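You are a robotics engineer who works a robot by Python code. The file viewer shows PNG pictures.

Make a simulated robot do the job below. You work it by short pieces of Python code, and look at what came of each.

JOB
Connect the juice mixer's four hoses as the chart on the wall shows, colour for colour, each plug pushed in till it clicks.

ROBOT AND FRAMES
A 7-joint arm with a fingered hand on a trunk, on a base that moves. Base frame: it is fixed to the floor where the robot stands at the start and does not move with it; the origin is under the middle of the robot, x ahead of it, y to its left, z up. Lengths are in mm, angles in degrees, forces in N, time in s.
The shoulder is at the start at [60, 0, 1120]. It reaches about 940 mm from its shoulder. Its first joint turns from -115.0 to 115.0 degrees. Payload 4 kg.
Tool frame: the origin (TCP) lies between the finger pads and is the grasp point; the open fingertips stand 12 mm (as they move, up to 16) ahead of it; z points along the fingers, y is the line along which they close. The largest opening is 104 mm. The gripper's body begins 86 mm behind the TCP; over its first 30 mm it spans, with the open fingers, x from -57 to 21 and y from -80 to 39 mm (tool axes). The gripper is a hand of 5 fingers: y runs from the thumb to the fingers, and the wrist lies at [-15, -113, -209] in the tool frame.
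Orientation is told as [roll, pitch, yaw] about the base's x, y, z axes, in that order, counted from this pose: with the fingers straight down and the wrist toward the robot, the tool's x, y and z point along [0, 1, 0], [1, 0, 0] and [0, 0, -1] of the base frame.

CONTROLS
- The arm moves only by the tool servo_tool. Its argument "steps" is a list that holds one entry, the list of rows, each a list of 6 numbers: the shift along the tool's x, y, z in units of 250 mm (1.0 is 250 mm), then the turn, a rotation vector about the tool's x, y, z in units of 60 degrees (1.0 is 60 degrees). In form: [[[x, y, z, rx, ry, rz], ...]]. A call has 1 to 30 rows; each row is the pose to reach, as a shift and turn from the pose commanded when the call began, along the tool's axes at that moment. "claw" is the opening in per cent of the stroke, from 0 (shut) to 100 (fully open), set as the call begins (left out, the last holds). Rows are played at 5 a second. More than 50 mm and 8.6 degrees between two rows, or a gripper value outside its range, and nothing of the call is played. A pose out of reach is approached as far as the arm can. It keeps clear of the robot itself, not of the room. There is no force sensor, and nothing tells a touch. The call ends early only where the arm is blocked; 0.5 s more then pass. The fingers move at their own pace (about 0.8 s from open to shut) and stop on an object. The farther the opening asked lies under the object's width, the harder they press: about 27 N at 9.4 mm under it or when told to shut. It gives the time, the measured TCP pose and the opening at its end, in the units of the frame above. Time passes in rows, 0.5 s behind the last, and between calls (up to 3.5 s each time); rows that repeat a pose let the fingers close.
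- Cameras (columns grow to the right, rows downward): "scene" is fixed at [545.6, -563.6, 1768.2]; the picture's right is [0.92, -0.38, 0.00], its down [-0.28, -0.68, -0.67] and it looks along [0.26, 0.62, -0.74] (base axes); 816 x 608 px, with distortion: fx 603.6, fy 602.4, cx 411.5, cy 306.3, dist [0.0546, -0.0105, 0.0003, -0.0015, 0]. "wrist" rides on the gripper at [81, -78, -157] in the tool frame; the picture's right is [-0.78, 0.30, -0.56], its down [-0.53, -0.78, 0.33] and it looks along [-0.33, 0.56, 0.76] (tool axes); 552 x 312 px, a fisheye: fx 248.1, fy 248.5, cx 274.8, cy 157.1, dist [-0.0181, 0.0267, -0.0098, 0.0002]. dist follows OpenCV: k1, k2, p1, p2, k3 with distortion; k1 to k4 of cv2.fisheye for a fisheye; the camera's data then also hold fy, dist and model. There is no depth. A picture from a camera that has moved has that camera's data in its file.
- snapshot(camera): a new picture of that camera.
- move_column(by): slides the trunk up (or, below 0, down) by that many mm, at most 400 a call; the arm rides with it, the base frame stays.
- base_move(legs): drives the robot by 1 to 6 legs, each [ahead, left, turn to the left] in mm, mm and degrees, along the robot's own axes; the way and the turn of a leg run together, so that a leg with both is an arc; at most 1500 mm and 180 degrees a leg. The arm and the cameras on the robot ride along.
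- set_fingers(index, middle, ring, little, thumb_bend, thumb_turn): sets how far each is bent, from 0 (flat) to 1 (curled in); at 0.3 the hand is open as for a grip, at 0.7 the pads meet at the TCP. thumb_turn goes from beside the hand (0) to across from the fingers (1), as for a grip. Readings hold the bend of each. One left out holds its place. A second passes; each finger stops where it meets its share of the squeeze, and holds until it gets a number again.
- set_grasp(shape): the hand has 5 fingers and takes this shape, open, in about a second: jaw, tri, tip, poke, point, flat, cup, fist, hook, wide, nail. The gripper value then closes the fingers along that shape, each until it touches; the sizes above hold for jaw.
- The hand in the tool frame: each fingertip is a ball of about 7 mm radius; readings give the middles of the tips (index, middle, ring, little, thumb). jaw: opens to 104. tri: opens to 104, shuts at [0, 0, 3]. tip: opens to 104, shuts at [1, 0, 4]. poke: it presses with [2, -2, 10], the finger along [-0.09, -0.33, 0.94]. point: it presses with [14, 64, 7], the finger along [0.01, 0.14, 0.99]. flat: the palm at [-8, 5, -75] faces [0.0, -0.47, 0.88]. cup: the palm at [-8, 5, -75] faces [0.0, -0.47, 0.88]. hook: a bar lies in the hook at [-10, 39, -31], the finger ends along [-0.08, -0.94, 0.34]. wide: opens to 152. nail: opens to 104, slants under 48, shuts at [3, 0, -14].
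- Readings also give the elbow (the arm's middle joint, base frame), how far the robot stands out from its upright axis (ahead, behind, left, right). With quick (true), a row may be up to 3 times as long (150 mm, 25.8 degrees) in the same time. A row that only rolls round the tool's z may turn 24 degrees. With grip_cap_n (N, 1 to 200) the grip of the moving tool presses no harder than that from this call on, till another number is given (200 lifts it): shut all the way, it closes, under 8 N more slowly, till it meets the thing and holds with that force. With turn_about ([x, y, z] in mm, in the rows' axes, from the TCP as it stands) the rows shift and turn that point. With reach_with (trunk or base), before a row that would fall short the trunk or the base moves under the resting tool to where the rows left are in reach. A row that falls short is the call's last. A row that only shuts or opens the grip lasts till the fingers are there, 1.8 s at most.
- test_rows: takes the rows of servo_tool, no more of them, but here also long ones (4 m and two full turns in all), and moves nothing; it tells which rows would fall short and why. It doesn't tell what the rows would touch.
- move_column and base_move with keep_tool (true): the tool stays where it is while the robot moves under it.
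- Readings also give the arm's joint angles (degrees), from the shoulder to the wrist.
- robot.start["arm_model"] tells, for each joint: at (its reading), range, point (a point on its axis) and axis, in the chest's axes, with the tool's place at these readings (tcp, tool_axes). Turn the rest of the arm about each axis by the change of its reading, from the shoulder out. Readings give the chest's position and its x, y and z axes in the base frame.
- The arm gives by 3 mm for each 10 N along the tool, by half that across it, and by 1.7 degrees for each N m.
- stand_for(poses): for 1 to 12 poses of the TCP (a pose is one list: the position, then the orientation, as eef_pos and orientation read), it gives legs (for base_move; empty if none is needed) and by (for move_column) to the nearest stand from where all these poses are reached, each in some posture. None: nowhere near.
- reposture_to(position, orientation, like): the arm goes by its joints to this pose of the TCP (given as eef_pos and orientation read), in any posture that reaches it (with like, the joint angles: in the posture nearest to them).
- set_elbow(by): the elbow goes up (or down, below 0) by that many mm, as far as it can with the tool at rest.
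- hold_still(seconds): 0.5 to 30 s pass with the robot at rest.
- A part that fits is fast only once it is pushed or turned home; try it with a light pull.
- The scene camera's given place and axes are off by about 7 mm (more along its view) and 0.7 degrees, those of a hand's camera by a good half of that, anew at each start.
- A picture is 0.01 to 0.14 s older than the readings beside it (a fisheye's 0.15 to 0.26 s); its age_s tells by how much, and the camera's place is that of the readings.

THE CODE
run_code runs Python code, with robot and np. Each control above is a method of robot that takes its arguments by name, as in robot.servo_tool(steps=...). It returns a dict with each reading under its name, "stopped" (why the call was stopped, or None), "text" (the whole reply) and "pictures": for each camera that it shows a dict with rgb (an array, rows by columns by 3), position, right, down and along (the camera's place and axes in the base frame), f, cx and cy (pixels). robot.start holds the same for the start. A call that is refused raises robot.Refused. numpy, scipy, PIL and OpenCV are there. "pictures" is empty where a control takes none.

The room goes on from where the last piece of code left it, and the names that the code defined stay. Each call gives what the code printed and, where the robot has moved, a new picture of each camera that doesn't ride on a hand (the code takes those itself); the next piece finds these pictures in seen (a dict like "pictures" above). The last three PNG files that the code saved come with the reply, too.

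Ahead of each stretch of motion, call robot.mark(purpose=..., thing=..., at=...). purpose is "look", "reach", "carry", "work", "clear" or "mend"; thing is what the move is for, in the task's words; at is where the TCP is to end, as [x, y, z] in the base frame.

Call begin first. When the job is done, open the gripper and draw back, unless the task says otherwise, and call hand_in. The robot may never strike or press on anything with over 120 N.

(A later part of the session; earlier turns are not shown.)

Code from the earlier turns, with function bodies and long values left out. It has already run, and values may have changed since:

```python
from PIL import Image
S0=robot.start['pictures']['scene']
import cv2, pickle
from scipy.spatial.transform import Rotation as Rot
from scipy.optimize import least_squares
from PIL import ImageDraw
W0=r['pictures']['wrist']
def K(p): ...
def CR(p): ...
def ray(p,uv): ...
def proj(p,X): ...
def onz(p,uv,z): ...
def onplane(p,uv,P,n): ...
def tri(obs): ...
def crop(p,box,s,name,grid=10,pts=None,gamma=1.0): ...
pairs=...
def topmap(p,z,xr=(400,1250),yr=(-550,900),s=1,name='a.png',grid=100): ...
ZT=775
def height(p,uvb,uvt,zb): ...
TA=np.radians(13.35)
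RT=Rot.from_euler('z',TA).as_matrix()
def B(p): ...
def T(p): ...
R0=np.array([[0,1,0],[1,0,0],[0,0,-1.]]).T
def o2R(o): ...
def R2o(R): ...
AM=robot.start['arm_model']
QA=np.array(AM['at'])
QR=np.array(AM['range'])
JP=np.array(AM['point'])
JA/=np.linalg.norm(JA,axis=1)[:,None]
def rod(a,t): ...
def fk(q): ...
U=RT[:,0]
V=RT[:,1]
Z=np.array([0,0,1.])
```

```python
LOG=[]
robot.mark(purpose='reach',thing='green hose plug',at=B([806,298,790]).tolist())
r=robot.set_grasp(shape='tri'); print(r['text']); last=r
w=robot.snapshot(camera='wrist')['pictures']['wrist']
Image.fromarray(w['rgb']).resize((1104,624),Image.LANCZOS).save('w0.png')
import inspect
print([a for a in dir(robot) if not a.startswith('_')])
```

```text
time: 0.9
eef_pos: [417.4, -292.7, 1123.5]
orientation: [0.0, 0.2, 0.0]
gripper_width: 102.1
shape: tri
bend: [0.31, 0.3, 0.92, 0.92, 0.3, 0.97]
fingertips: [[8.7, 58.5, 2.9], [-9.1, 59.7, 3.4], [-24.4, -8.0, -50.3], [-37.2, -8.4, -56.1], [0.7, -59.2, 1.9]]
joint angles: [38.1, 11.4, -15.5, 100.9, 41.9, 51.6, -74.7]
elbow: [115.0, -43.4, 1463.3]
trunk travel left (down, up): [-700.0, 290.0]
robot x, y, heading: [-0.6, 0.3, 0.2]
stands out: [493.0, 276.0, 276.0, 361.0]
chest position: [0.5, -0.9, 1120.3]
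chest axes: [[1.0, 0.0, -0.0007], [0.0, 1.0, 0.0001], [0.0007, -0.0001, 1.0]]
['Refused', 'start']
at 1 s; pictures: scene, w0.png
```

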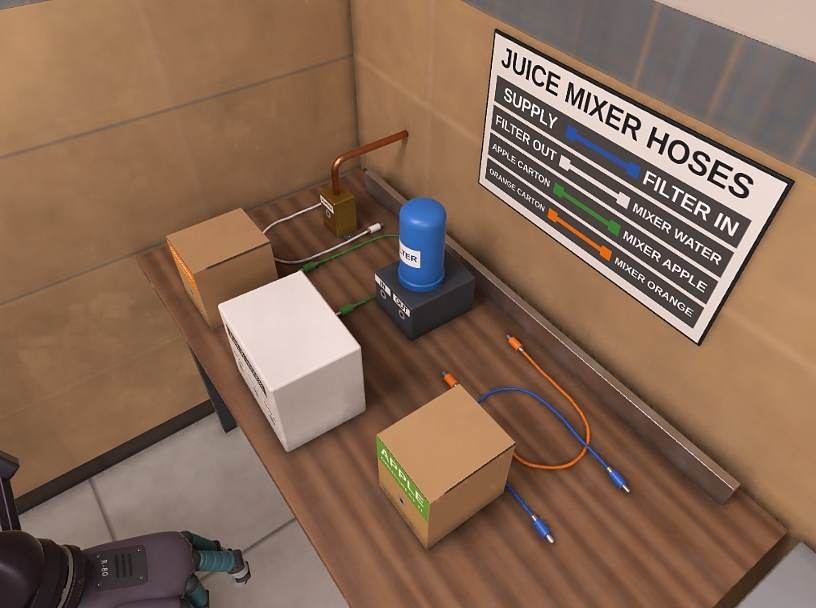

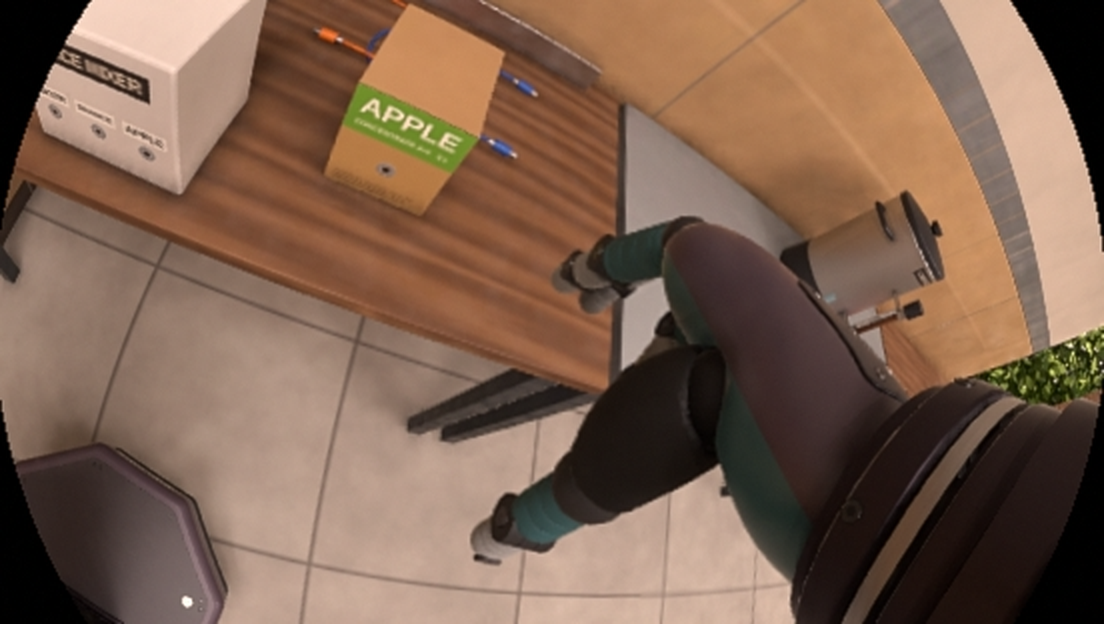

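```python
def Rtool(phi,tilt=15,roll=0):
    x0=B([np.cos(np.radians(phi)),np.sin(np.radians(phi)),0]); z0=-Z; y0=np.cross(z0,x0); t=np.radians(tilt)
    R=np.array([np.cos(t)*x0-np.sin(t)*z0,y0,np.cos(t)*z0+np.sin(t)*x0]).T
    return rod(x0,np.radians(roll))@R
def chest(bu,bv,head,z=1120):
    p=B([bu,bv,z]); return p,Rot.from_euler('z',head+13.35,degrees=True).as_matrix()
def ikstep(q,p,R,pref=0.0):
    for it in range(30):
        pp,RR,P=fk(q); e=np.r_[p-pp,200*Rot.from_matrix(R@RR.T).as_rotvec()]
        J=np.zeros((6,7)); Rc=np.eye(3)
        for i in range(7):
            a=Rc@JA[i]; J[:3,i]=np.cross(a,pp-P[i]); J[3:,i]=200*a; Rc=Rc@rod(JA[i],np.radians(q[i]-QA[i]))
        dq=J.T@np.linalg.solve(J@J.T+25*np.eye(6),e)
        if pref and it<3:
            g=-np.radians((q-QR.mean(1))/(QR[:,1]-QR[:,0])**2)*200**2
            dq+=pref*(np.eye(7)-np.linalg.pinv(J)@J)@g
        dq=np.degrees(dq); dq*=min(1,15/max(1e-9,abs(dq).max())); q=np.clip(q+dq,QR[:,0],QR[:,1])
        if np.linalg.norm(e)<.2 and it>3: break
    return q,np.linalg.norm(e)
def interp(p0,Ra,p1,Rb,n):
    rv=Rot.from_matrix(Rb@Ra.T).as_rotvec()
    return [(p0+(p1-p0)*s,Rot.from_rotvec(rv*s).as_matrix()@Ra) for s in np.linspace(0,1,n+1)[1:]]
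def sim(q,ch,poses,pref=.05,show=True):
    cp,cR=ch
    for name,p,R in poses:
        p0,Ra,_=fk(q); worst=0
        for pp,RR in interp(p0,Ra,cR.T@(p-cp),cR.T@R,12):
            q,e=ikstep(q,pp,RR,pref); worst=max(worst,e)
        P=fk(q)[2]
        if show: print(name,'q',np.round(q),'err',round(e,1),round(worst,1),'elbow',np.round(T(cp+cR@P[3])),'wrist',np.round(T(cp+cR@P[5])))
    return q
for st in [(0,0,-13.35,1120),(170,0,0,1120),(170,150,0,1120),(170,0,0,1250)]:
    print(st)
    sim(QA.copy(),chest(*st),[('a',B([650,100,1150]),Rtool(130)),('G2',B([806,298,790]),Rtool(180)),('up',B([800,250,1300]),Rtool(170)),('up2',B([650,0,1550]),Rtool(80)),('up3',B([620,-450,1500]),Rtool(0)),('MA',B([520,-60,835]),Rtool(0)),('A',B([620,-314,825]),Rtool(0)),('b',B([700,-400,1100]),Rtool(-45)),('B1',B([812,-470,790]),Rtool(-90)),('b',B([700,-400,1100]),Rtool(-45)),('IN',B([855,85,827]),Rtool(0)),('SUP',B([900,394,827]),Rtool(0))])
```

```text
(0, 0, -13.35, 1120)
a q [ -4.  36.  15.  64.  28.  62. -44.] err 0.0 0.0 elbow [ 262.  -47. 1402.] wrist [ 607.  -25. 1348.]
G2 q [-44. 130.  28.   2.  18. 115. -53.] err 607.3 607.3 elbow [288. 125. 896.] wrist [510. 264. 665.]
up q [-43.  95.  29.   2.  10. 115. -37.] err 570.3 570.3 elbow [ 362.  157. 1091.] wrist [ 662.  332. 1050.]
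up2 q [-15.  61.   9.   2.  -4. 115.  13.] err 386.0 386.0 elbow [ 364.   -5. 1290.] wrist [ 675.    5. 1449.]
up3 q [ 27.  75.  -8.   2. -12. 115.  39.] err 498.5 498.5 elbow [ 315. -232. 1213.] wrist [ 574. -453. 1293.]
MA q [-57.  59. -43. 109. -11.  21. 124.] err 0.0 0.0 elbow [ 274.  195. 1300.] wrist [ 451.   53. 1033.]
A q [-17.  68. -39.  80.   2.  17.  86.] err 0.0 0.0 elbow [ 382.    6. 1250.] wrist [ 551. -201. 1023.]
b q [ 18.  87. -42.   2.   3. 115. 110.] err 287.0 287.0 elbow [ 357. -194. 1136.] wrist [ 652. -382. 1144.]
B1 q [ 32. 131. -36.   2.  -1. 115. 157.] err 700.0 700.0 elbow [ 243. -202.  892.] wrist [ 419. -391.  656.]
b q [ 18.  91. -33.   2.  -8. 115. 105.] err 256.0 256.0 elbow [ 358. -193. 1113.] wrist [ 654. -378. 1095.]
IN q [-20. 114. -29.   2. -15. 115. 106.] err 435.1 435.1 elbow [374.  24. 976.] wrist [687.  56. 822.]
SUP q [-28. 128. -32.   2. -14. 115. 110.] err 725.5 725.5 elbow [326.  55. 907.] wrist [591. 115. 686.]
(170, 0, 0, 1120)
a q [  5.   8.   2. 102.  42.  58. -58.] err 0.0 0.0 elbow [ 279.   -5. 1467.] wrist [ 607.  -25. 1348.]
G2 q [-11.  90.  23.  24.  17.  72. -79.] err 0.0 0.0 elbow [ 572.   68. 1121.] wrist [875. 185. 988.]
up q [-20.  72.  27.   2.  14. 115. -38.] err 228.3 228.3 elbow [ 543.  111. 1228.] wrist [ 858.  229. 1326.]
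up2 q [ 11.  20.   9.  11.   6. 110.  15.] err 0.0 0.0 elbow [ 346.  -23. 1449.] wrist [ 526.  -48. 1748.]
up3 q [ 52.  58. -12.   2.   0. 115.  40.] err 254.8 254.8 elbow [ 409. -234. 1308.] wrist [ 591. -474. 1486.]
MA q [-60.  58. -47. 139. -43.   2. 166.] err 0.0 0.1 elbow [ 375.  257. 1308.] wrist [ 451.   53. 1033.]
A q [ -2.  59. -41. 112. -15.  -8.  97.] err 0.0 0.0 elbow [ 529.   13. 1300.] wrist [ 551. -201. 1023.]
b q [  1.  53. -58.  63.   5.  71.  98.] err 0.0 0.0 elbow [ 508.   -4. 1331.] wrist [ 732. -271. 1298.]
B1 q [ 47. 120. -42.   2.   7. 115. 158.] err 455.9 455.9 elbow [ 438. -220.  946.] wrist [ 638. -442.  764.]
b q [  5.  49. -47.  63.  -5.  71. 104.] err 0.0 0.0 elbow [ 492.  -22. 1350.] wrist [ 732. -271. 1298.]
IN q [-39.  74. -38.  62.  -3.  52. 122.] err 0.0 0.0 elbow [ 493.  210. 1215.] wrist [ 786.  198. 1025.]
SUP q [-28. 117. -33.   2.  -9. 115. 129.] err 442.7 442.7 elbow [506. 145. 963.] wrist [782. 281. 797.]
(170, 150, 0, 1120)
a q [ 20.  14.  -6.  94.  43.  73. -74.] err 0.0 0.0 elbow [ 309.  121. 1460.] wrist [ 607.  -26. 1348.]
G2 q [  3.  83.  19.  39.  19.  72. -92.] err 0.0 0.0 elbow [ 576.  130. 1162.] wrist [875. 185. 988.]
up q [ -3.  67.  28.   2.  17. 115. -49.] err 171.0 171.0 elbow [ 549.  168. 1260.] wrist [ 874.  191. 1390.]
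up2 q [ 29.  42.  11.   2.  15. 115.   6.] err 123.7 123.7 elbow [ 436.   38. 1379.] wrist [ 652.  -77. 1629.]
up3 q [ 60.  75.  -4.   2.  -3. 115.  31.] err 499.0 499.0 elbow [ 399. -142. 1213.] wrist [ 569. -437. 1293.]
MA q [-13.  50. -37. 137.  20. -22.  67.] err 0.0 0.0 elbow [ 491.  209. 1344.] wrist [ 451.   53. 1033.]
A q [ 30.  59. -24.  92.  10.  -3.  48.] err 0.0 0.0 elbow [ 489.    2. 1302.] wrist [ 551. -201. 1023.]
b q [ 28.  66. -55.  28.  13.  80.  91.] err 0.0 0.0 elbow [ 512.   -2. 1260.] wrist [ 732. -271. 1298.]
B1 q [ 63. 126. -46.   2.   3. 115. 150.] err 605.6 605.6 elbow [ 358. -103.  917.] wrist [ 477. -357.  706.]
b q [ 31.  64. -40.  28.  -1.  79.  94.] err 0.0 0.0 elbow [ 499.  -11. 1274.] wrist [ 732. -271. 1298.]
IN q [-28.  72. -40.  72.  -2.  38. 111.] err 0.0 0.0 elbow [ 523.  304. 1230.] wrist [ 786.  198. 1025.]
SUP q [-27. 103. -34.   2.  -5.  98. 127.] err 29.0 29.0 elbow [ 533.  304. 1039.] wrist [837. 452. 949.]
(170, 0, 0, 1250)
a q [ 10.  20.   7. 112.  53.  42. -77.] err 0.0 0.0 elbow [ 345.  -21. 1580.] wrist [ 607.  -26. 1348.]
G2 q [-20. 121.  23.   2.  19.  88. -77.] err 136.1 136.1 elbow [ 510.  103. 1070.] wrist [785. 209. 879.]
up q [ -4.  56.  30.  28.  14.  91. -54.] err 0.0 0.0 elbow [ 519.   20. 1446.] wrist [ 848.  126. 1498.]
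up2 q [19. -3.  9. 68. 12. 77.  7.] err 0.0 0.0 elbow [ 214.    5. 1600.] wrist [ 526.  -48. 1748.]
up3 q [ 32.  25. -28.  45.   1.  74.  41.] err 0.0 0.0 elbow [ 356.  -78. 1567.] wrist [ 551. -337. 1698.]
MA q [  61.  114.   52.  126. -153.  111.  172.] err 0.2 41.3 elbow [ 384. -281. 1111.] wrist [ 451.   53. 1033.]
A q [  55.   75.   26.  102. -134.   50.  171.] err 0.0 0.2 elbow [ 422. -278. 1339.] wrist [ 551. -201. 1023.]
b q [ 24.  50.  -7.  70. -39.  64. 130.] err 0.0 0.0 elbow [ 475. -110. 1473.] wrist [ 732. -271. 1298.]
B1 q [ 42. 137. -21.   2. -16. 115. 142.] err 528.3 528.3 elbow [ 405. -160.  994.] wrist [ 573. -318.  730.]
b q [  7.  56. -39.  70.  -9.  58. 114.] err 0.0 0.0 elbow [ 518.  -35. 1444.] wrist [ 732. -271. 1298.]
IN q [-35.  90. -35.  51.  -4.  49. 130.] err 0.0 0.0 elbow [ 516.  200. 1248.] wrist [ 786.  198. 1025.]
SUP q [-25. 129. -33.   2. -11. 115. 130.] err 524.4 524.4 elbow [ 477.  117. 1032.] wrist [721. 225. 806.]
at 1 s; pictures: none, as the robot has not moved
```

```python
PICS={'S0':S0,'W0':W0}; POSE={'W0':robot.start}
def pose(r=None):
    r=r or last; return np.array(r['eef_pos'],float),o2R(r['orientation'])
def desc(R):
    Rt=RT.T@R; return Rt
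def st(r=None):
    r=r or last; p,R=pose(r); y=RT.T@R[:,1]
    print('t',r['time'],'TCP(T)',T(p),'ori',r['orientation'],'w',r['gripper_width'],'stopped',r['stopped'],'\n q',r['joint angles'],'elbow',T(r['elbow']),'base',T([*r['robot x, y, heading'][:2],0])[:2],r['robot x, y, heading'][2],'chest z',r['chest position'][2])
def snap(name,scene=True):
    r=robot.snapshot(camera='wrist'); PICS['W'+name]=r['pictures']['wrist']; POSE['W'+name]={k:v for k,v in last.items() if k!='pictures'}
    if scene:
        r=robot.snapshot(camera='scene'); PICS['S'+name]=r['pictures']['scene']; POSE['S'+name]=POSE['W'+name]
    return PICS['W'+name]
def show(p,name='w.png',s=2):
    Image.fromarray(p['rgb']).resize((p['rgb'].shape[1]*s,p['rgb'].shape[0]*s),Image.BICUBIC).save(name)
def base_leg(u,v,head=0):
    x,y,h=last['robot x, y, heading']; h=np.degrees(np.arctan2(last['chest axes'][0][1],last['chest axes'][0][0]))
    d=B([u,v,0])-[x,y,0]; dh=head+13.35-h
    d=Rot.from_euler('z',-(h+dh/2),degrees=True).apply(d)/np.sinc(np.radians(dh)/2/np.pi)
    return [float(d[0]),float(d[1]),float(dh)]
leg=base_leg(190,30); print(leg)
robot.mark(purpose='reach',thing='green hose plug',at=B([806,298,790]).tolist())
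last=robot.base_move(legs=[leg]); st(); print(last['text'])
show(snap('1'))
```

```text
[186.20694565680054, 51.63074911223799, 13.35]
t 3.0 TCP(T) [ 609.85 -263.43 1123.1 ] ori [-0.1, 0.1, 13.4] w 102.1 stopped None 
 q [38.1, 11.4, -15.5, 100.9, 41.9, 51.6, -74.7] elbow [ 309.67  -14.7  1462.2 ] base [189.22  28.17] 13.1 chest z 1120.0
time: 3.0
eef_pos: [654.2, -115.5, 1123.1]
orientation: [-0.1, 0.1, 13.4]
gripper_width: 102.1
shape: tri
bend: [0.31, 0.3, 0.95, 0.96, 0.3, 0.97]
fingertips: [[8.7, 58.5, 2.9], [-9.1, 59.7, 3.4], [-25.4, -6.5, -55.5], [-36.8, -8.6, -61.9], [0.3, -59.8, 1.8]]
joint angles: [38.1, 11.4, -15.5, 100.9, 41.9, 51.6, -74.7]
elbow: [304.7, 57.2, 1462.2]
trunk travel left (down, up): [-700.0, 290.0]
robot x, y, heading: [177.6, 71.1, 13.1]
stands out: [493.0, 276.0, 276.0, 361.0]
chest position: [181.3, 72.2, 1120.0]
chest axes: [[0.9724, 0.2333, -0.0007], [-0.2333, 0.9724, 0.0001], [0.0008, 0.0, 1.0]]
at 3 s; pictures: scene, w.png
```

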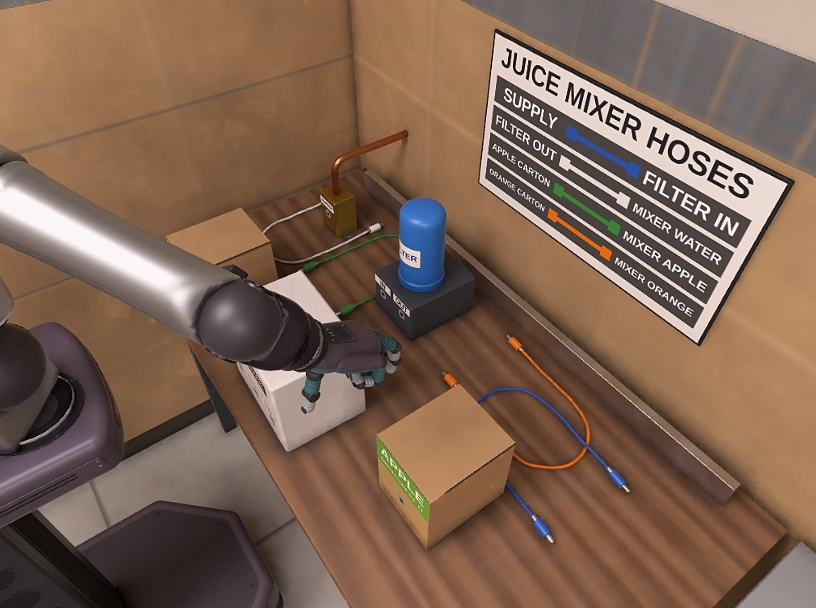

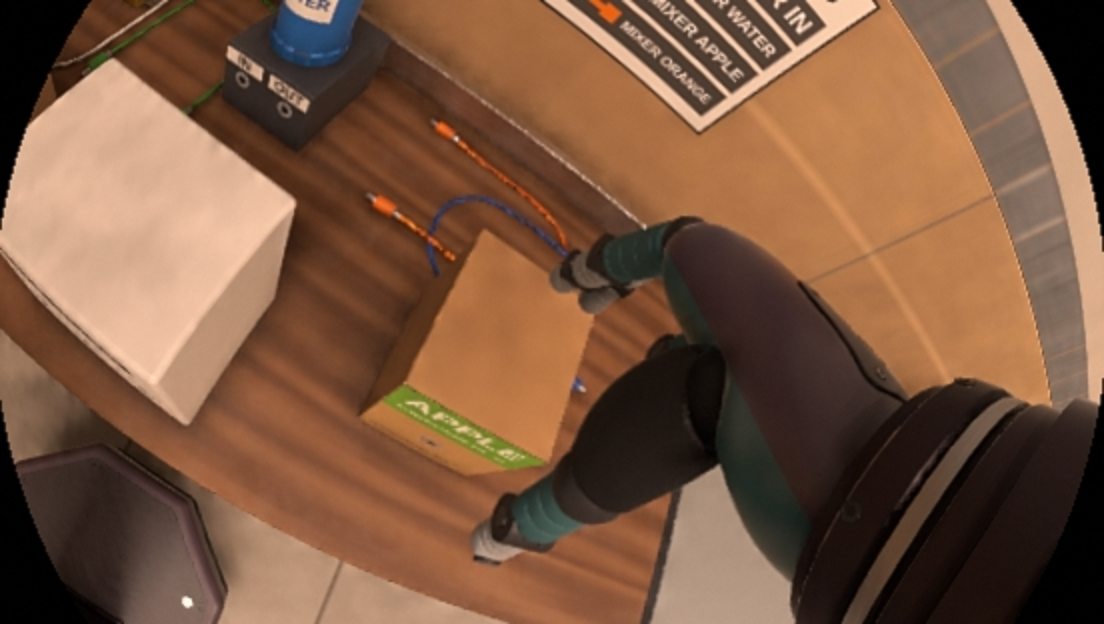

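```python
from scipy.interpolate import PchipInterpolator
from scipy.spatial.transform import RotationSpline, Slerp
CMD=[*pose()]
def path(wps,v=38,w=7,ease=True,start=None):
    p0,Ra=start or CMD
    P=[p0]+[np.array(a[0],float) for a in wps]; Rs=[Ra]+[a[1] for a in wps]
    seg=[max(np.linalg.norm(P[i+1]-P[i])/v,np.degrees(Rot.from_matrix(Rs[i+1]@Rs[i].T).magnitude())/w,1e-3) for i in range(len(wps))]
    s=np.r_[0,np.cumsum(seg)]
    ss=np.linspace(0,s[-1],400)
    Pd=T(np.array(P)); Pd=B(PchipInterpolator(s,Pd)(ss)) if len(P)>2 else B(Pd[0]+(Pd[1]-Pd[0])*(ss/s[-1])[:,None])
    Rd=Slerp(s,Rot.from_matrix(Rs))(ss)
    c=np.r_[0,np.cumsum(np.maximum(np.linalg.norm(np.diff(Pd,axis=0),axis=1)/v,np.degrees((Rd[1:]*Rd[:-1].inv()).magnitude())/w)+1e-9)]
    L=c[-1]; n=int(np.ceil(L+(1.4 if ease and L>1.5 else 0)))
    wts=np.ones(max(n,1))
    if ease and n>=3: wts[0]=.55; wts[-1]=.35; wts[-2]=min(wts[-2],.8)
    cc=np.cumsum(wts)/wts.sum()*L; sq=np.clip(np.interp(cc,c,ss),0,s[-1])
    Pq=np.array([np.interp(sq,ss,Pd[:,i]) for i in range(3)]).T; Rq=Slerp(s,Rot.from_matrix(Rs))(sq).as_matrix()
    return list(zip(Pq,Rq))
def rows(ps):
    p0,Ra=CMD
    return [np.r_[Ra.T@(p-p0)/250,np.degrees(Rot.from_matrix(Ra.T@R).as_rotvec())/60].tolist() for p,R in ps]
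def test(wps,**k):
    ps=path(wps,**k); n=len(ps)
    if n>30: ps=[ps[int(i)] for i in np.linspace(0,n-1,30)]
    print(n,'rows:',robot.test_rows(steps=[rows(ps)])['text'])
def play(ps,quiet=False,**k):
    global last
    for i in range(0,len(ps),30):
        part=ps[i:i+30]
        last=robot.servo_tool(steps=[rows(part)],**k); CMD[0],CMD[1]=part[-1]
        p,R=pose(); e=p-CMD[0]; er=np.degrees(Rot.from_matrix(R@CMD[1].T).as_rotvec())
        LOG.append((CMD[0].copy(),CMD[1].copy(),{a:b for a,b in last.items() if a!='pictures'}))
        if last['stopped'] or np.linalg.norm(e)>8:
            print('!!',last['text']); CMD[0],CMD[1]=p,R; return False
    if not quiet: st(); print(' err(T)',T(e),'rot',T(er),'tips',last['fingertips'][0],last['fingertips'][1],last['fingertips'][4])
    return True
def go(wps,v=38,w=7,ease=True,quiet=False,**k): return play(path(wps,v,w,ease),quiet,**k)
def WP(u,v,z,phi,tilt=15,roll=0): return (B([u,v,z]),Rtool(phi,tilt,roll))
test([WP(690,30,1110,125,8),WP(790,270,1040,175),WP(806,298,900,180),WP(806,298,788,180)])
go([WP(690,30,1110,125,8)],claw=40)
show(snap('2'))
```

```text
24 rows: every row is in reach
fingertips at the last pose, as now bent (base frame): [[691.0, 532.0, 789.0], [707.0, 536.0, 783.0], [753.0, 479.0, 836.0], [765.0, 480.0, 840.0], [727.0, 419.0, 788.0]]
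t 6.3 TCP(T) [ 688.29   30.29 1111.5 ] ori [8.4, -0.1, 48.4] w 43.6 stopped None 
 q [17.7, 10.4, 2.4, 104.5, 41.8, 52.9, -69.9] elbow [ 314.15   10.65 1463.1 ] base [189.44  28.22] 13.1 chest z 1120.6
 err(T) [-1.71  0.29  1.5 ] rot [0.38 0.15 0.05] tips [8.7, 27.9, 4.3] [-7.6, 28.2, 3.3] [-1.1, -29.1, 3.8]
at 6 s; pictures: scene, w.png
```

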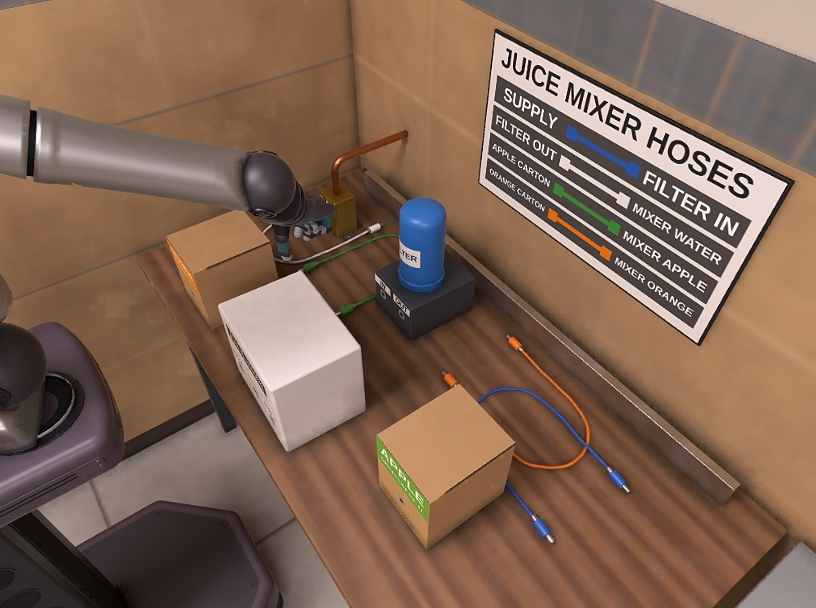

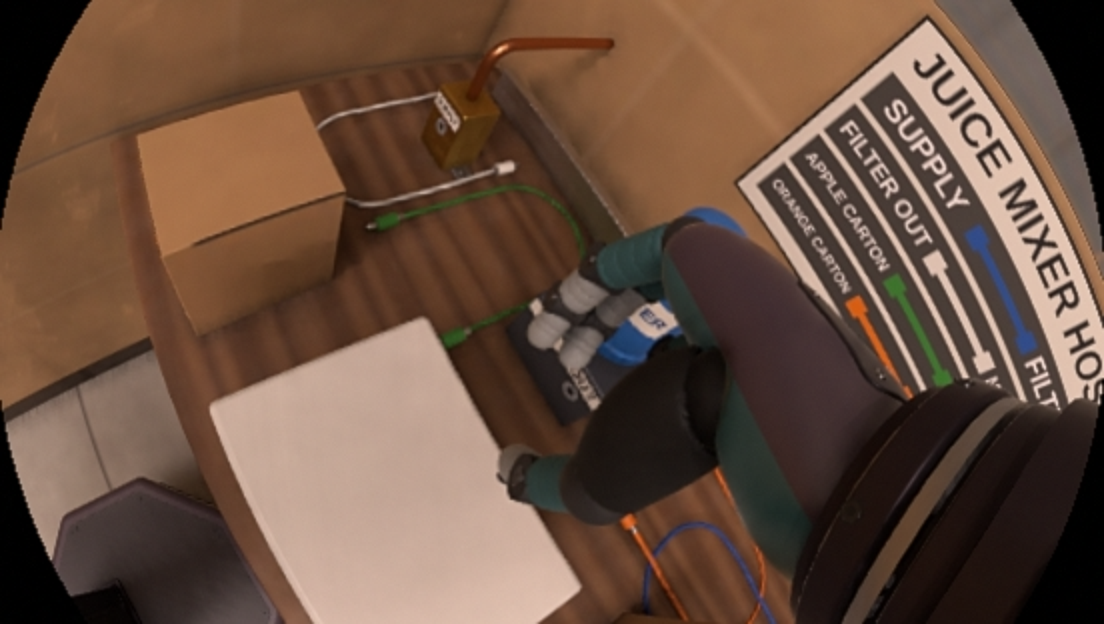

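```python
test([WP(780,230,1060,168,14)])
go([WP(780,230,1060,168,14)])
show(snap('3'),'w1.png')
go([WP(802,288,990,178),WP(806,296,910,180)])
show(snap('4'))
```

```text
8 rows: every row is in reach
fingertips at the last pose, as now bent (base frame): [[694.0, 432.0, 1060.0], [710.0, 433.0, 1057.0], [742.0, 399.0, 1109.0], [754.0, 398.0, 1113.0], [704.0, 376.0, 1059.0]]
t 8.4 TCP(T) [ 778.12  230.36 1061.  ] ori [13.8, 0.0, 91.3] w 43.6 stopped None 
 q [0.5, 43.4, 14.3, 66.6, 31.2, 70.5, -74.0] elbow [ 494.92   29.21 1374.2 ] base [189.44  28.22] 13.1 chest z 1119.9
 err(T) [-1.88  0.36  1.  ] rot [-0.04 -0.2  -0.05] tips [8.7, 27.9, 4.3] [-7.6, 28.2, 3.3] [-1.1, -29.1, 3.8]
t 10.3 TCP(T) [805.93 297.35 912.8 ] ori [15.2, -0.3, 103.4] w 43.6 stopped None 
 q [-7.9, 67.3, 14.5, 48.2, 28.0, 71.1, -81.5] elbow [ 570.57   75.6  1255.1 ] base [189.44  28.22] 13.1 chest z 1119.7
 err(T) [-0.07  1.35  2.8 ] rot [0.3  0.2  0.05] tips [8.7, 27.9, 4.3] [-7.6, 28.2, 3.3] [-1.1, -29.1, 3.8]
at 10 s; pictures: scene, w1.png, w.png
```

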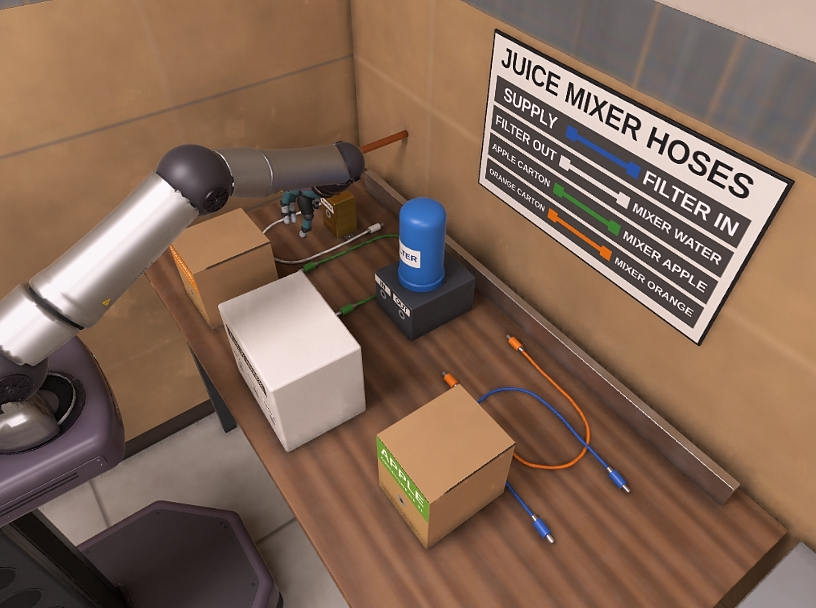

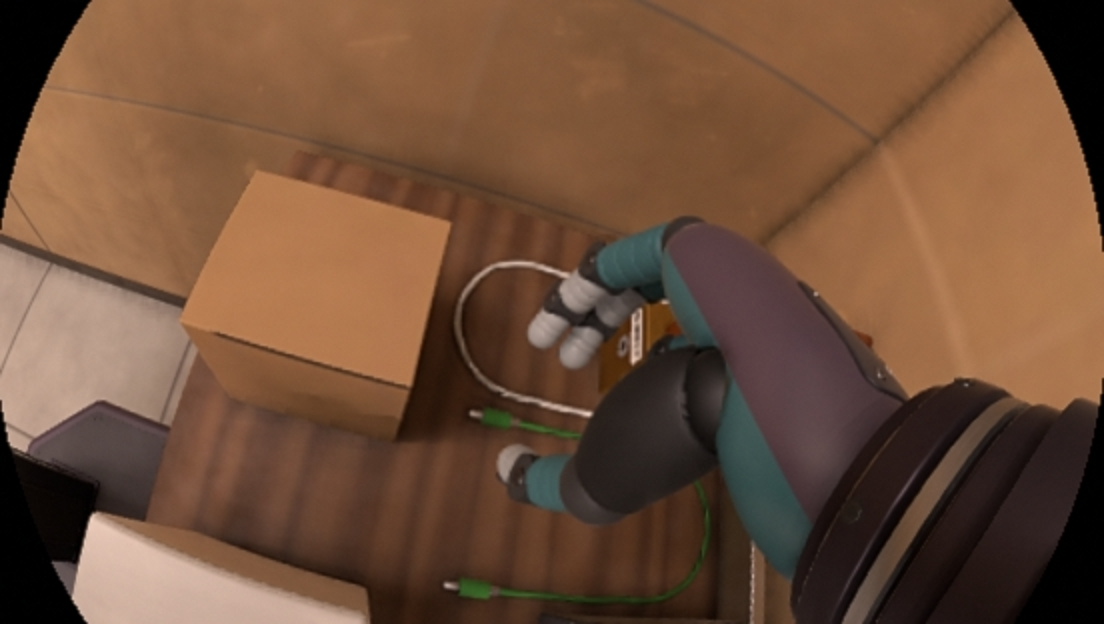

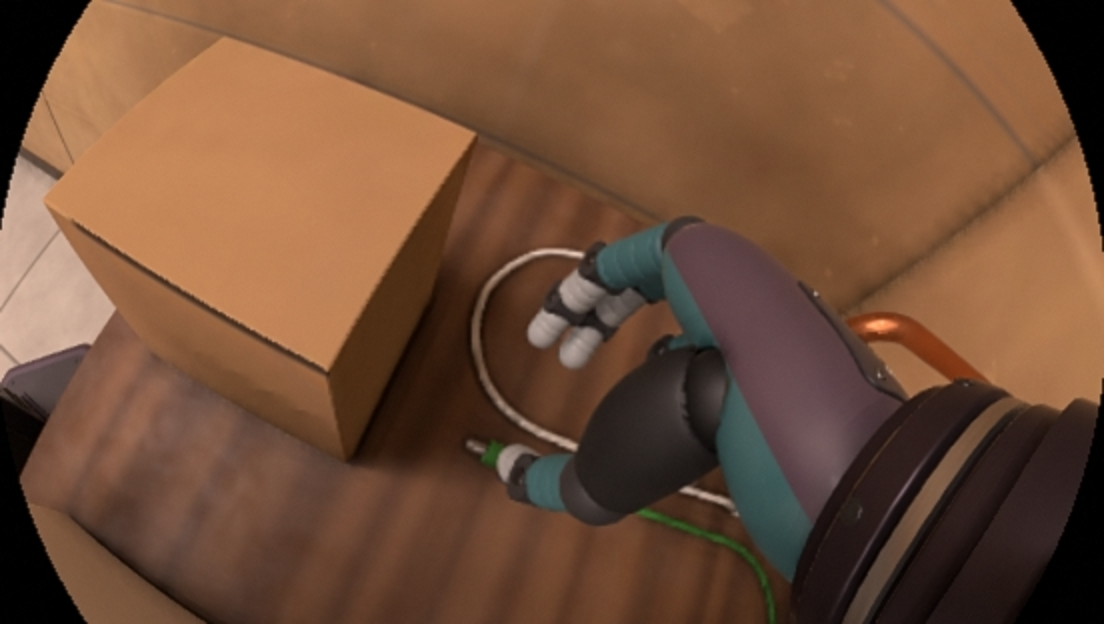

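```python
rr=robot.snapshot(camera='wrist'); print([k for k in rr], rr['text'])
print(rr['pictures']['wrist']['position'],PICS['W4']['position'],rr['pictures']['wrist']['age_s'],PICS['W4']['age_s'], np.abs(rr['pictures']['wrist']['rgb'].astype(float)-PICS['W4']['rgb']).mean())
for k in ['W0','W1','W2','W3','W4']:
    p,R=pose(POSE[k]); c=PICS[k]; print(k,R.T@(c['position']-p),Rot.from_matrix(R.T@CR(c)).as_rotvec(degrees=True))
PICS['W4b']=rr['pictures']['wrist']
```

```text
['stopped', 'text', 'taken', 'pictures'] taken
[ 697.7  390.9 1085.5] [ 697.7  390.9 1085.5] 0.206 0.206 1.5148527499070978
W0 [  82.2   -78.77 -156.46] [-38.53  38.46 143.64]
W1 [  81.52  -78.24 -157.21] [-38.49  38.61 143.57]
W2 [  82.28  -78.26 -156.7 ] [-38.74  38.44 143.57]
W3 [  81.92  -76.76 -155.96] [-38.62  38.56 143.6 ]
W4 [  80.99  -77.17 -157.38] [-38.69  38.47 143.57]
at 10 s; pictures: none, as the robot has not moved
```

```python
def hold(s=.5):
    global last
    last=robot.hold_still(seconds=s); return last
hold(); st(); print(T(pose()[0]-CMD[0]))
w=snap('5'); print(w['position'],PICS['W4']['position'],w['age_s'])
def shift(a,b,box):
    x0,y0,x1,y1=box; f=lambda p:cv2.cvtColor(p['rgb'],cv2.COLOR_RGB2GRAY)[y0:y1,x0:x1].astype(np.float32)
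    return cv2.findTransformECC(f(a),f(b),np.eye(2,3,dtype=np.float32),cv2.MOTION_TRANSLATION)[1][:,2]
print(shift(w,PICS['W4'],(130,150,200,240)),shift(w,PICS['W4'],(200,40,260,100)))
```

```text
t 10.8 TCP(T) [806.03 297.32 912.7 ] ori [15.2, -0.3, 103.4] w 43.6 stopped None 
 q [-7.9, 67.3, 14.5, 48.2, 28.0, 71.1, -81.5] elbow [ 570.57   75.6  1255.1 ] base [189.44  28.22] 13.1 chest z 1119.7
[0.03 1.32 2.7 ]
[ 697.7  390.9 1085.4] [ 697.7  390.9 1085.5] 0.217
[0.86 3.08] [-0.29  3.27]
at 11 s; pictures: scene
```

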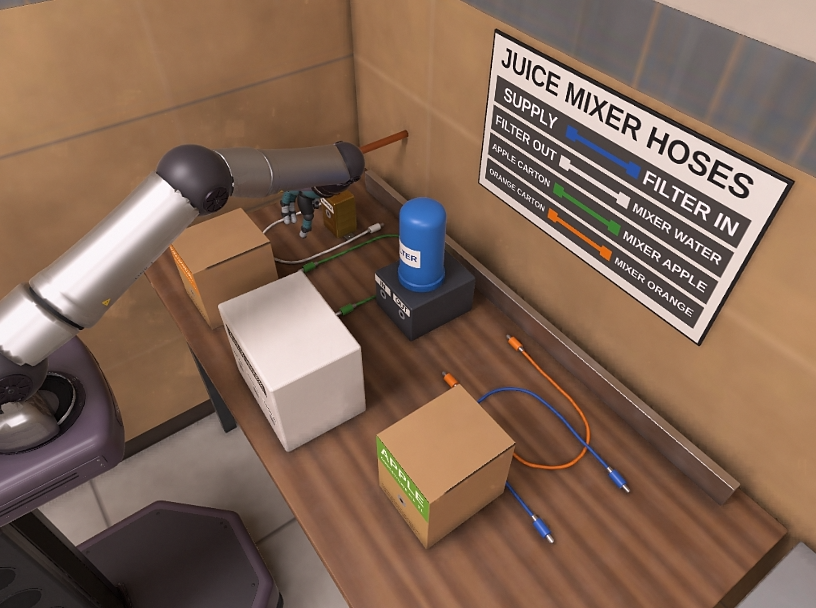

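```python
# nominal hand-eye as the readings report it
HEp=np.array([81.4,-78.0,-156.9]); HER=Rot.from_rotvec([-38.62,38.5,143.59],degrees=True).as_matrix()
h2=lambda x,y:((x+.5)/2-.5,(y+.5)/2-.5)
# boxes: front u, centre v, yaw, depth, width, height
BOX={'apple':[640,-316,0,167,134,165],'orange':[547,322,0,167,132,165],'mixer':[543,14,0,160,230,192],'filter':[875,48,0,165,132,98],'supply':[921,392,0,53,70,102]}
PAR={'zt':np.array([775.]),'sc':np.zeros(6),'he':np.zeros(6),**{k:np.array(v,float) for k,v in BOX.items()}}
def bpt(P,b,a,c,h):  # a: 0 front..1 back, c: -1 right..1 left, h: 0..1
    u,v,yaw,D,Wd,H=P[b]; y=np.radians(yaw); du=a*D; dv=c*Wd/2
    return B([u+du*np.cos(y)-dv*np.sin(y),v+du*np.sin(y)+dv*np.cos(y),P['zt'][0]+h*H])
def fpt(P,b,dv,dz,du=0):
    return bpt(P,b,du/P[b][3],dv/(P[b][4]/2),dz/P[b][5])
def nrm(P,b): y=np.radians(P[b][2]); return B([np.cos(y),np.sin(y),0])
def corner(P,name):
    b,c=name.split('_'); return bpt(P,b,'fb'.index(c[0]),{'l':1,'r':-1}[c[1]],'bt'.index(c[2]))
def mkcam(c,pos,R):
    d=dict(c); d['position']=pos; d['right'],d['down'],d['along']=R.T; return d
def toolpose(k):
    c=PICS[k]; p,R=pose(POSE[k]); R2=CR(c)@HER.T; Rm=Rot.from_matrix([R,R2]).mean().as_matrix()
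    p2=c['position']-Rm@HEp
    return (p+p2)/2,Rm
TPC={}
def tp(P,k):
    if k not in TPC: TPC[k]=toolpose(k)
    p,R=TPC[k]; d=P.get('d'+k,np.zeros(6))
    return p+d[:3],Rot.from_rotvec(d[3:],degrees=True).as_matrix()@R
def he(P): return HEp+P['he'][:3],Rot.from_rotvec(P['he'][3:],degrees=True).as_matrix()@HER
def cam(k,P=None):
    P=P or PAR; c=PICS[k]
    if k[0]=='S': return mkcam(c,S0['position']+P['sc'][:3],Rot.from_rotvec(P['sc'][3:],degrees=True).as_matrix()@CR(S0))
    p,R=tp(P,k); a,b=he(P); return mkcam(c,p+R@a,R@b)
OBS=[]
for n,uv in {'apple_frb':(426,548.5),'apple_flb':(379,485),'apple_flt':(376,434),'apple_frt':(429,503),'apple_brt':(515,442.5),'apple_blt':(459,383.5),'apple_brb':(503,491.5),'orange_flt':(165.7,236),'orange_blt':(239.7,207),'orange_brt':(269.5,241.5),'orange_frt':(193,273),'orange_frb':(212,329),'filter_frb':(411,340),'filter_frt':(411,309),'filter_flt':(374,272),'filter_brt':(474.5,277.5),'supply_frb':(337,237),'supply_frt':(334,204),'supply_brt':(353.5,196),'supply_flt':(319.5,191),'mixer_flt':(216.5,304.5),'mixer_blt':(300,268.5),'mixer_brt':(361,345.5),'mixer_frb':(288,452),'mixer_brb':(365.5,410)}.items(): OBS.append(('S0',n,uv))
for n,uv in {'apple_frb':(209.5,107.5),'apple_flb':(161.5,87),'apple_flt':(179,41),'apple_frt':(239.5,68.5),'apple_brt':(252,26),'apple_blt':(204.5,2),'mixer_frb':(89.5,98),'mixer_brb':(123.5,50)}.items(): OBS.append(('W0',n,uv))
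for k,d in {'W1':{'apple_flt':(405,384),'apple_frt':(549,460),'apple_blt':(484,230),'apple_flb':(361,414),'mixer_brt':(296,202),'mixer_blt':(114,57),'mixer_frb':(189,425),'filter_frb':(296,152)},
 'W2':{'orange_flt':(136,136),'orange_blt':(298,91),'orange_brt':(345,191),'orange_frt':(163,252),'orange_frb':(200,334),'orange_brb':(332,277),'mixer_flt':(210,405),'mixer_blt':(427,317),'mixer_brt':(582,588)},
 'W3':{'orange_flt':(256,171),'orange_blt':(450,222),'orange_brt':(411,386),'orange_frt':(182,320),'orange_brb':(395,439)},
 'W4':{'orange_flt':(228,37),'orange_blt':(477,134),'orange_brt':(329,372),'orange_frt':(44,201),'orange_brb':(348,461)}}.items():
    for n,uv in d.items(): OBS.append((k,n,h2(*uv)))
PRI={'sc':[5,5,5,.5,.5,.5],'he':[3,3,3,.3,.3,.3],'dW0':[.35]*3+[.07]*3,'dW1':[1.5]*3+[.2]*3,'dW2':[3]*3+[.6]*3,'dW3':[3]*3+[.6]*3,'dW4':[3]*3+[.3]*3,'dW5':[.35]*3+[.07]*3}
for k in PRI: PAR.setdefault(k,np.zeros(6))
def solve(resfun,keys,loss='soft_l1'):
    idx=np.cumsum([0]+[len(PAR[k]) for k in keys]); x0=np.concatenate([PAR[k] for k in keys])
    def un(x): P=dict(PAR); P.update({k:x[idx[i]:idx[i+1]].copy() for i,k in enumerate(keys)}); return P
    def f(x):
        P=un(x); return np.concatenate([resfun(P)]+[P[k]/np.array(PRI[k]) for k in keys if k in PRI]+[(P[k]-BOX[k])/[30,30,2,15,15,15] for k in keys if k in BOX])
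    s=least_squares(f,x0,loss=loss,x_scale='jac',max_nfev=25); PAR.update(un(s.x))
    sd=np.sqrt(np.diag(np.linalg.pinv(s.jac.T@s.jac))); return {k:sd[idx[i]:idx[i+1]] for i,k in enumerate(keys)}
def res_pts(P):
    C={k:cam(k,P) for k in set(o[0] for o in OBS)}
    return np.concatenate([(proj(C[k],corner(P,n))-uv)/(1.5 if 'mixer' in n else .6) for k,n,uv in OBS])
sd=solve(res_pts,list(PAR))
for k in PAR: print(k,PAR[k],sd[k])
print(np.sqrt(np.mean(res_pts(PAR)**2)))
```

```text
zt [760.72] [5.06]
sc [ 4.78 -1.89 -5.82  0.14 -0.56  0.15] [4.89 4.18 5.47 0.2  0.21 0.27]
he [ 0.07 -1.9  -1.73  0.22 -0.01  0.46] [2.25 2.43 3.47 0.21 0.18 0.29]
apple [ 655.67 -314.7     0.33  167.33  137.63  167.61] [3.02 2.84 0.33 1.25 1.04 1.77]
orange [561.82 335.93   0.57 166.81 138.09 164.77] [2.59 3.   0.36 1.26 1.34 2.15]
mixer [557.65  17.2   -2.24 165.78 225.08 197.75] [2.48 2.52 0.45 2.1  2.65 3.55]
filter [893.18  58.74  -0.33 166.41 136.34  96.25] [3.51 3.78 0.61 2.24 2.55 2.55]
supply [938.34 404.17   0.68  56.15  65.21 102.67] [4.   5.25 1.28 1.96 2.64 2.23]
dW0 [ 0.01 -0.02  0.01 -0.   -0.01 -0.  ] [0.35 0.35 0.35 0.07 0.07 0.07]
dW1 [-0.9   0.44  0.35  0.1   0.04 -0.09] [1.39 1.25 1.34 0.2  0.18 0.19]
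dW2 [ 1.09 -0.38 -0.91 -0.17  0.04  0.18] [2.06 2.19 2.16 0.37 0.34 0.3 ]
dW3 [ 0.64 -1.87 -0.39 -0.31 -0.02 -0.25] [2.09 2.47 2.11 0.42 0.37 0.37]
dW4 [-0.94  1.82  0.82 -0.14 -0.14  0.05] [2.23 2.58 1.88 0.25 0.23 0.25]
dW5 [0. 0. 0. 0. 0. 0.] [0.35 0.35 0.35 0.07 0.07 0.07]
0.6316305471040092
at 11 s; pictures: none, as the robot has not moved
```

```python
from scipy.ndimage import map_coordinates, gaussian_filter
PAR['chart']=np.array([1160.,-100,0,1,600,300]); 
c0=cam('S0')
for uv in [(495.5,29),(793.5,181),(699.5,344.5),(478.5,182.5)]: print(T(onplane(c0,uv,B([1165,0,0]),U)))
print(T(tri([(c0,(699.5,344.5)),(cam('W1'),h2(699,133))])[0]),T(tri([(c0,(478.5,182.5)),(cam('W2'),h2(735,182))])[0]),T(tri([(c0,(495.5,29)),(cam('W2'),h2(927,15))])[0]))
for uv in [(136,257),(350,606),(786,529),(718,606),(365,169)]: print(T(onz(c0,uv,PAR['zt'][0])))
def tips(k,P=None):
    p,R=tp(P or PAR,k); return p+np.array(POSE[k]['fingertips'])@R.T
ims=[crop(PICS['S1'],(295,335,415,425),6,None,10,proj(c0,tips('W1'))),crop(PICS['S5'],(260,170,340,260),6,None,10,proj(c0,tips('W5')))]
def hcat(ims,name):
    W=sum(i.width for i in ims); H=max(i.height for i in ims); o=Image.new('RGB',(W,H)); x=0
    for i in ims: o.paste(i,(x,0)); x+=i.width
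    if name: o.save(name)
    return o
hcat(ims,'a.png')
hcat([crop(PICS['W5'],(220,140,320,260),7,None,10,proj(cam('W5'),tips('W5'))),crop(PICS['W1'],(220,110,320,300),5,None,10,proj(cam('W1'),tips('W1')))],'b.png')
```

```text
[1165.    119.   1306.14]
[1165.   -441.95 1309.97]
[1165.   -442.44  987.48]
[1165.    119.29  981.24]
[1175.46 -439.36  976.32] [1173.78  128.55  972.94] [1175.22  129.83 1300.12]
[507.18 583.05 760.72]
[ 509.64 -384.63  760.72]
[1166.4  -701.21  760.72]
[ 970.29 -709.41  760.72]
[1155.94  579.85  760.72]
at 11 s; pictures: a.png, b.png
```

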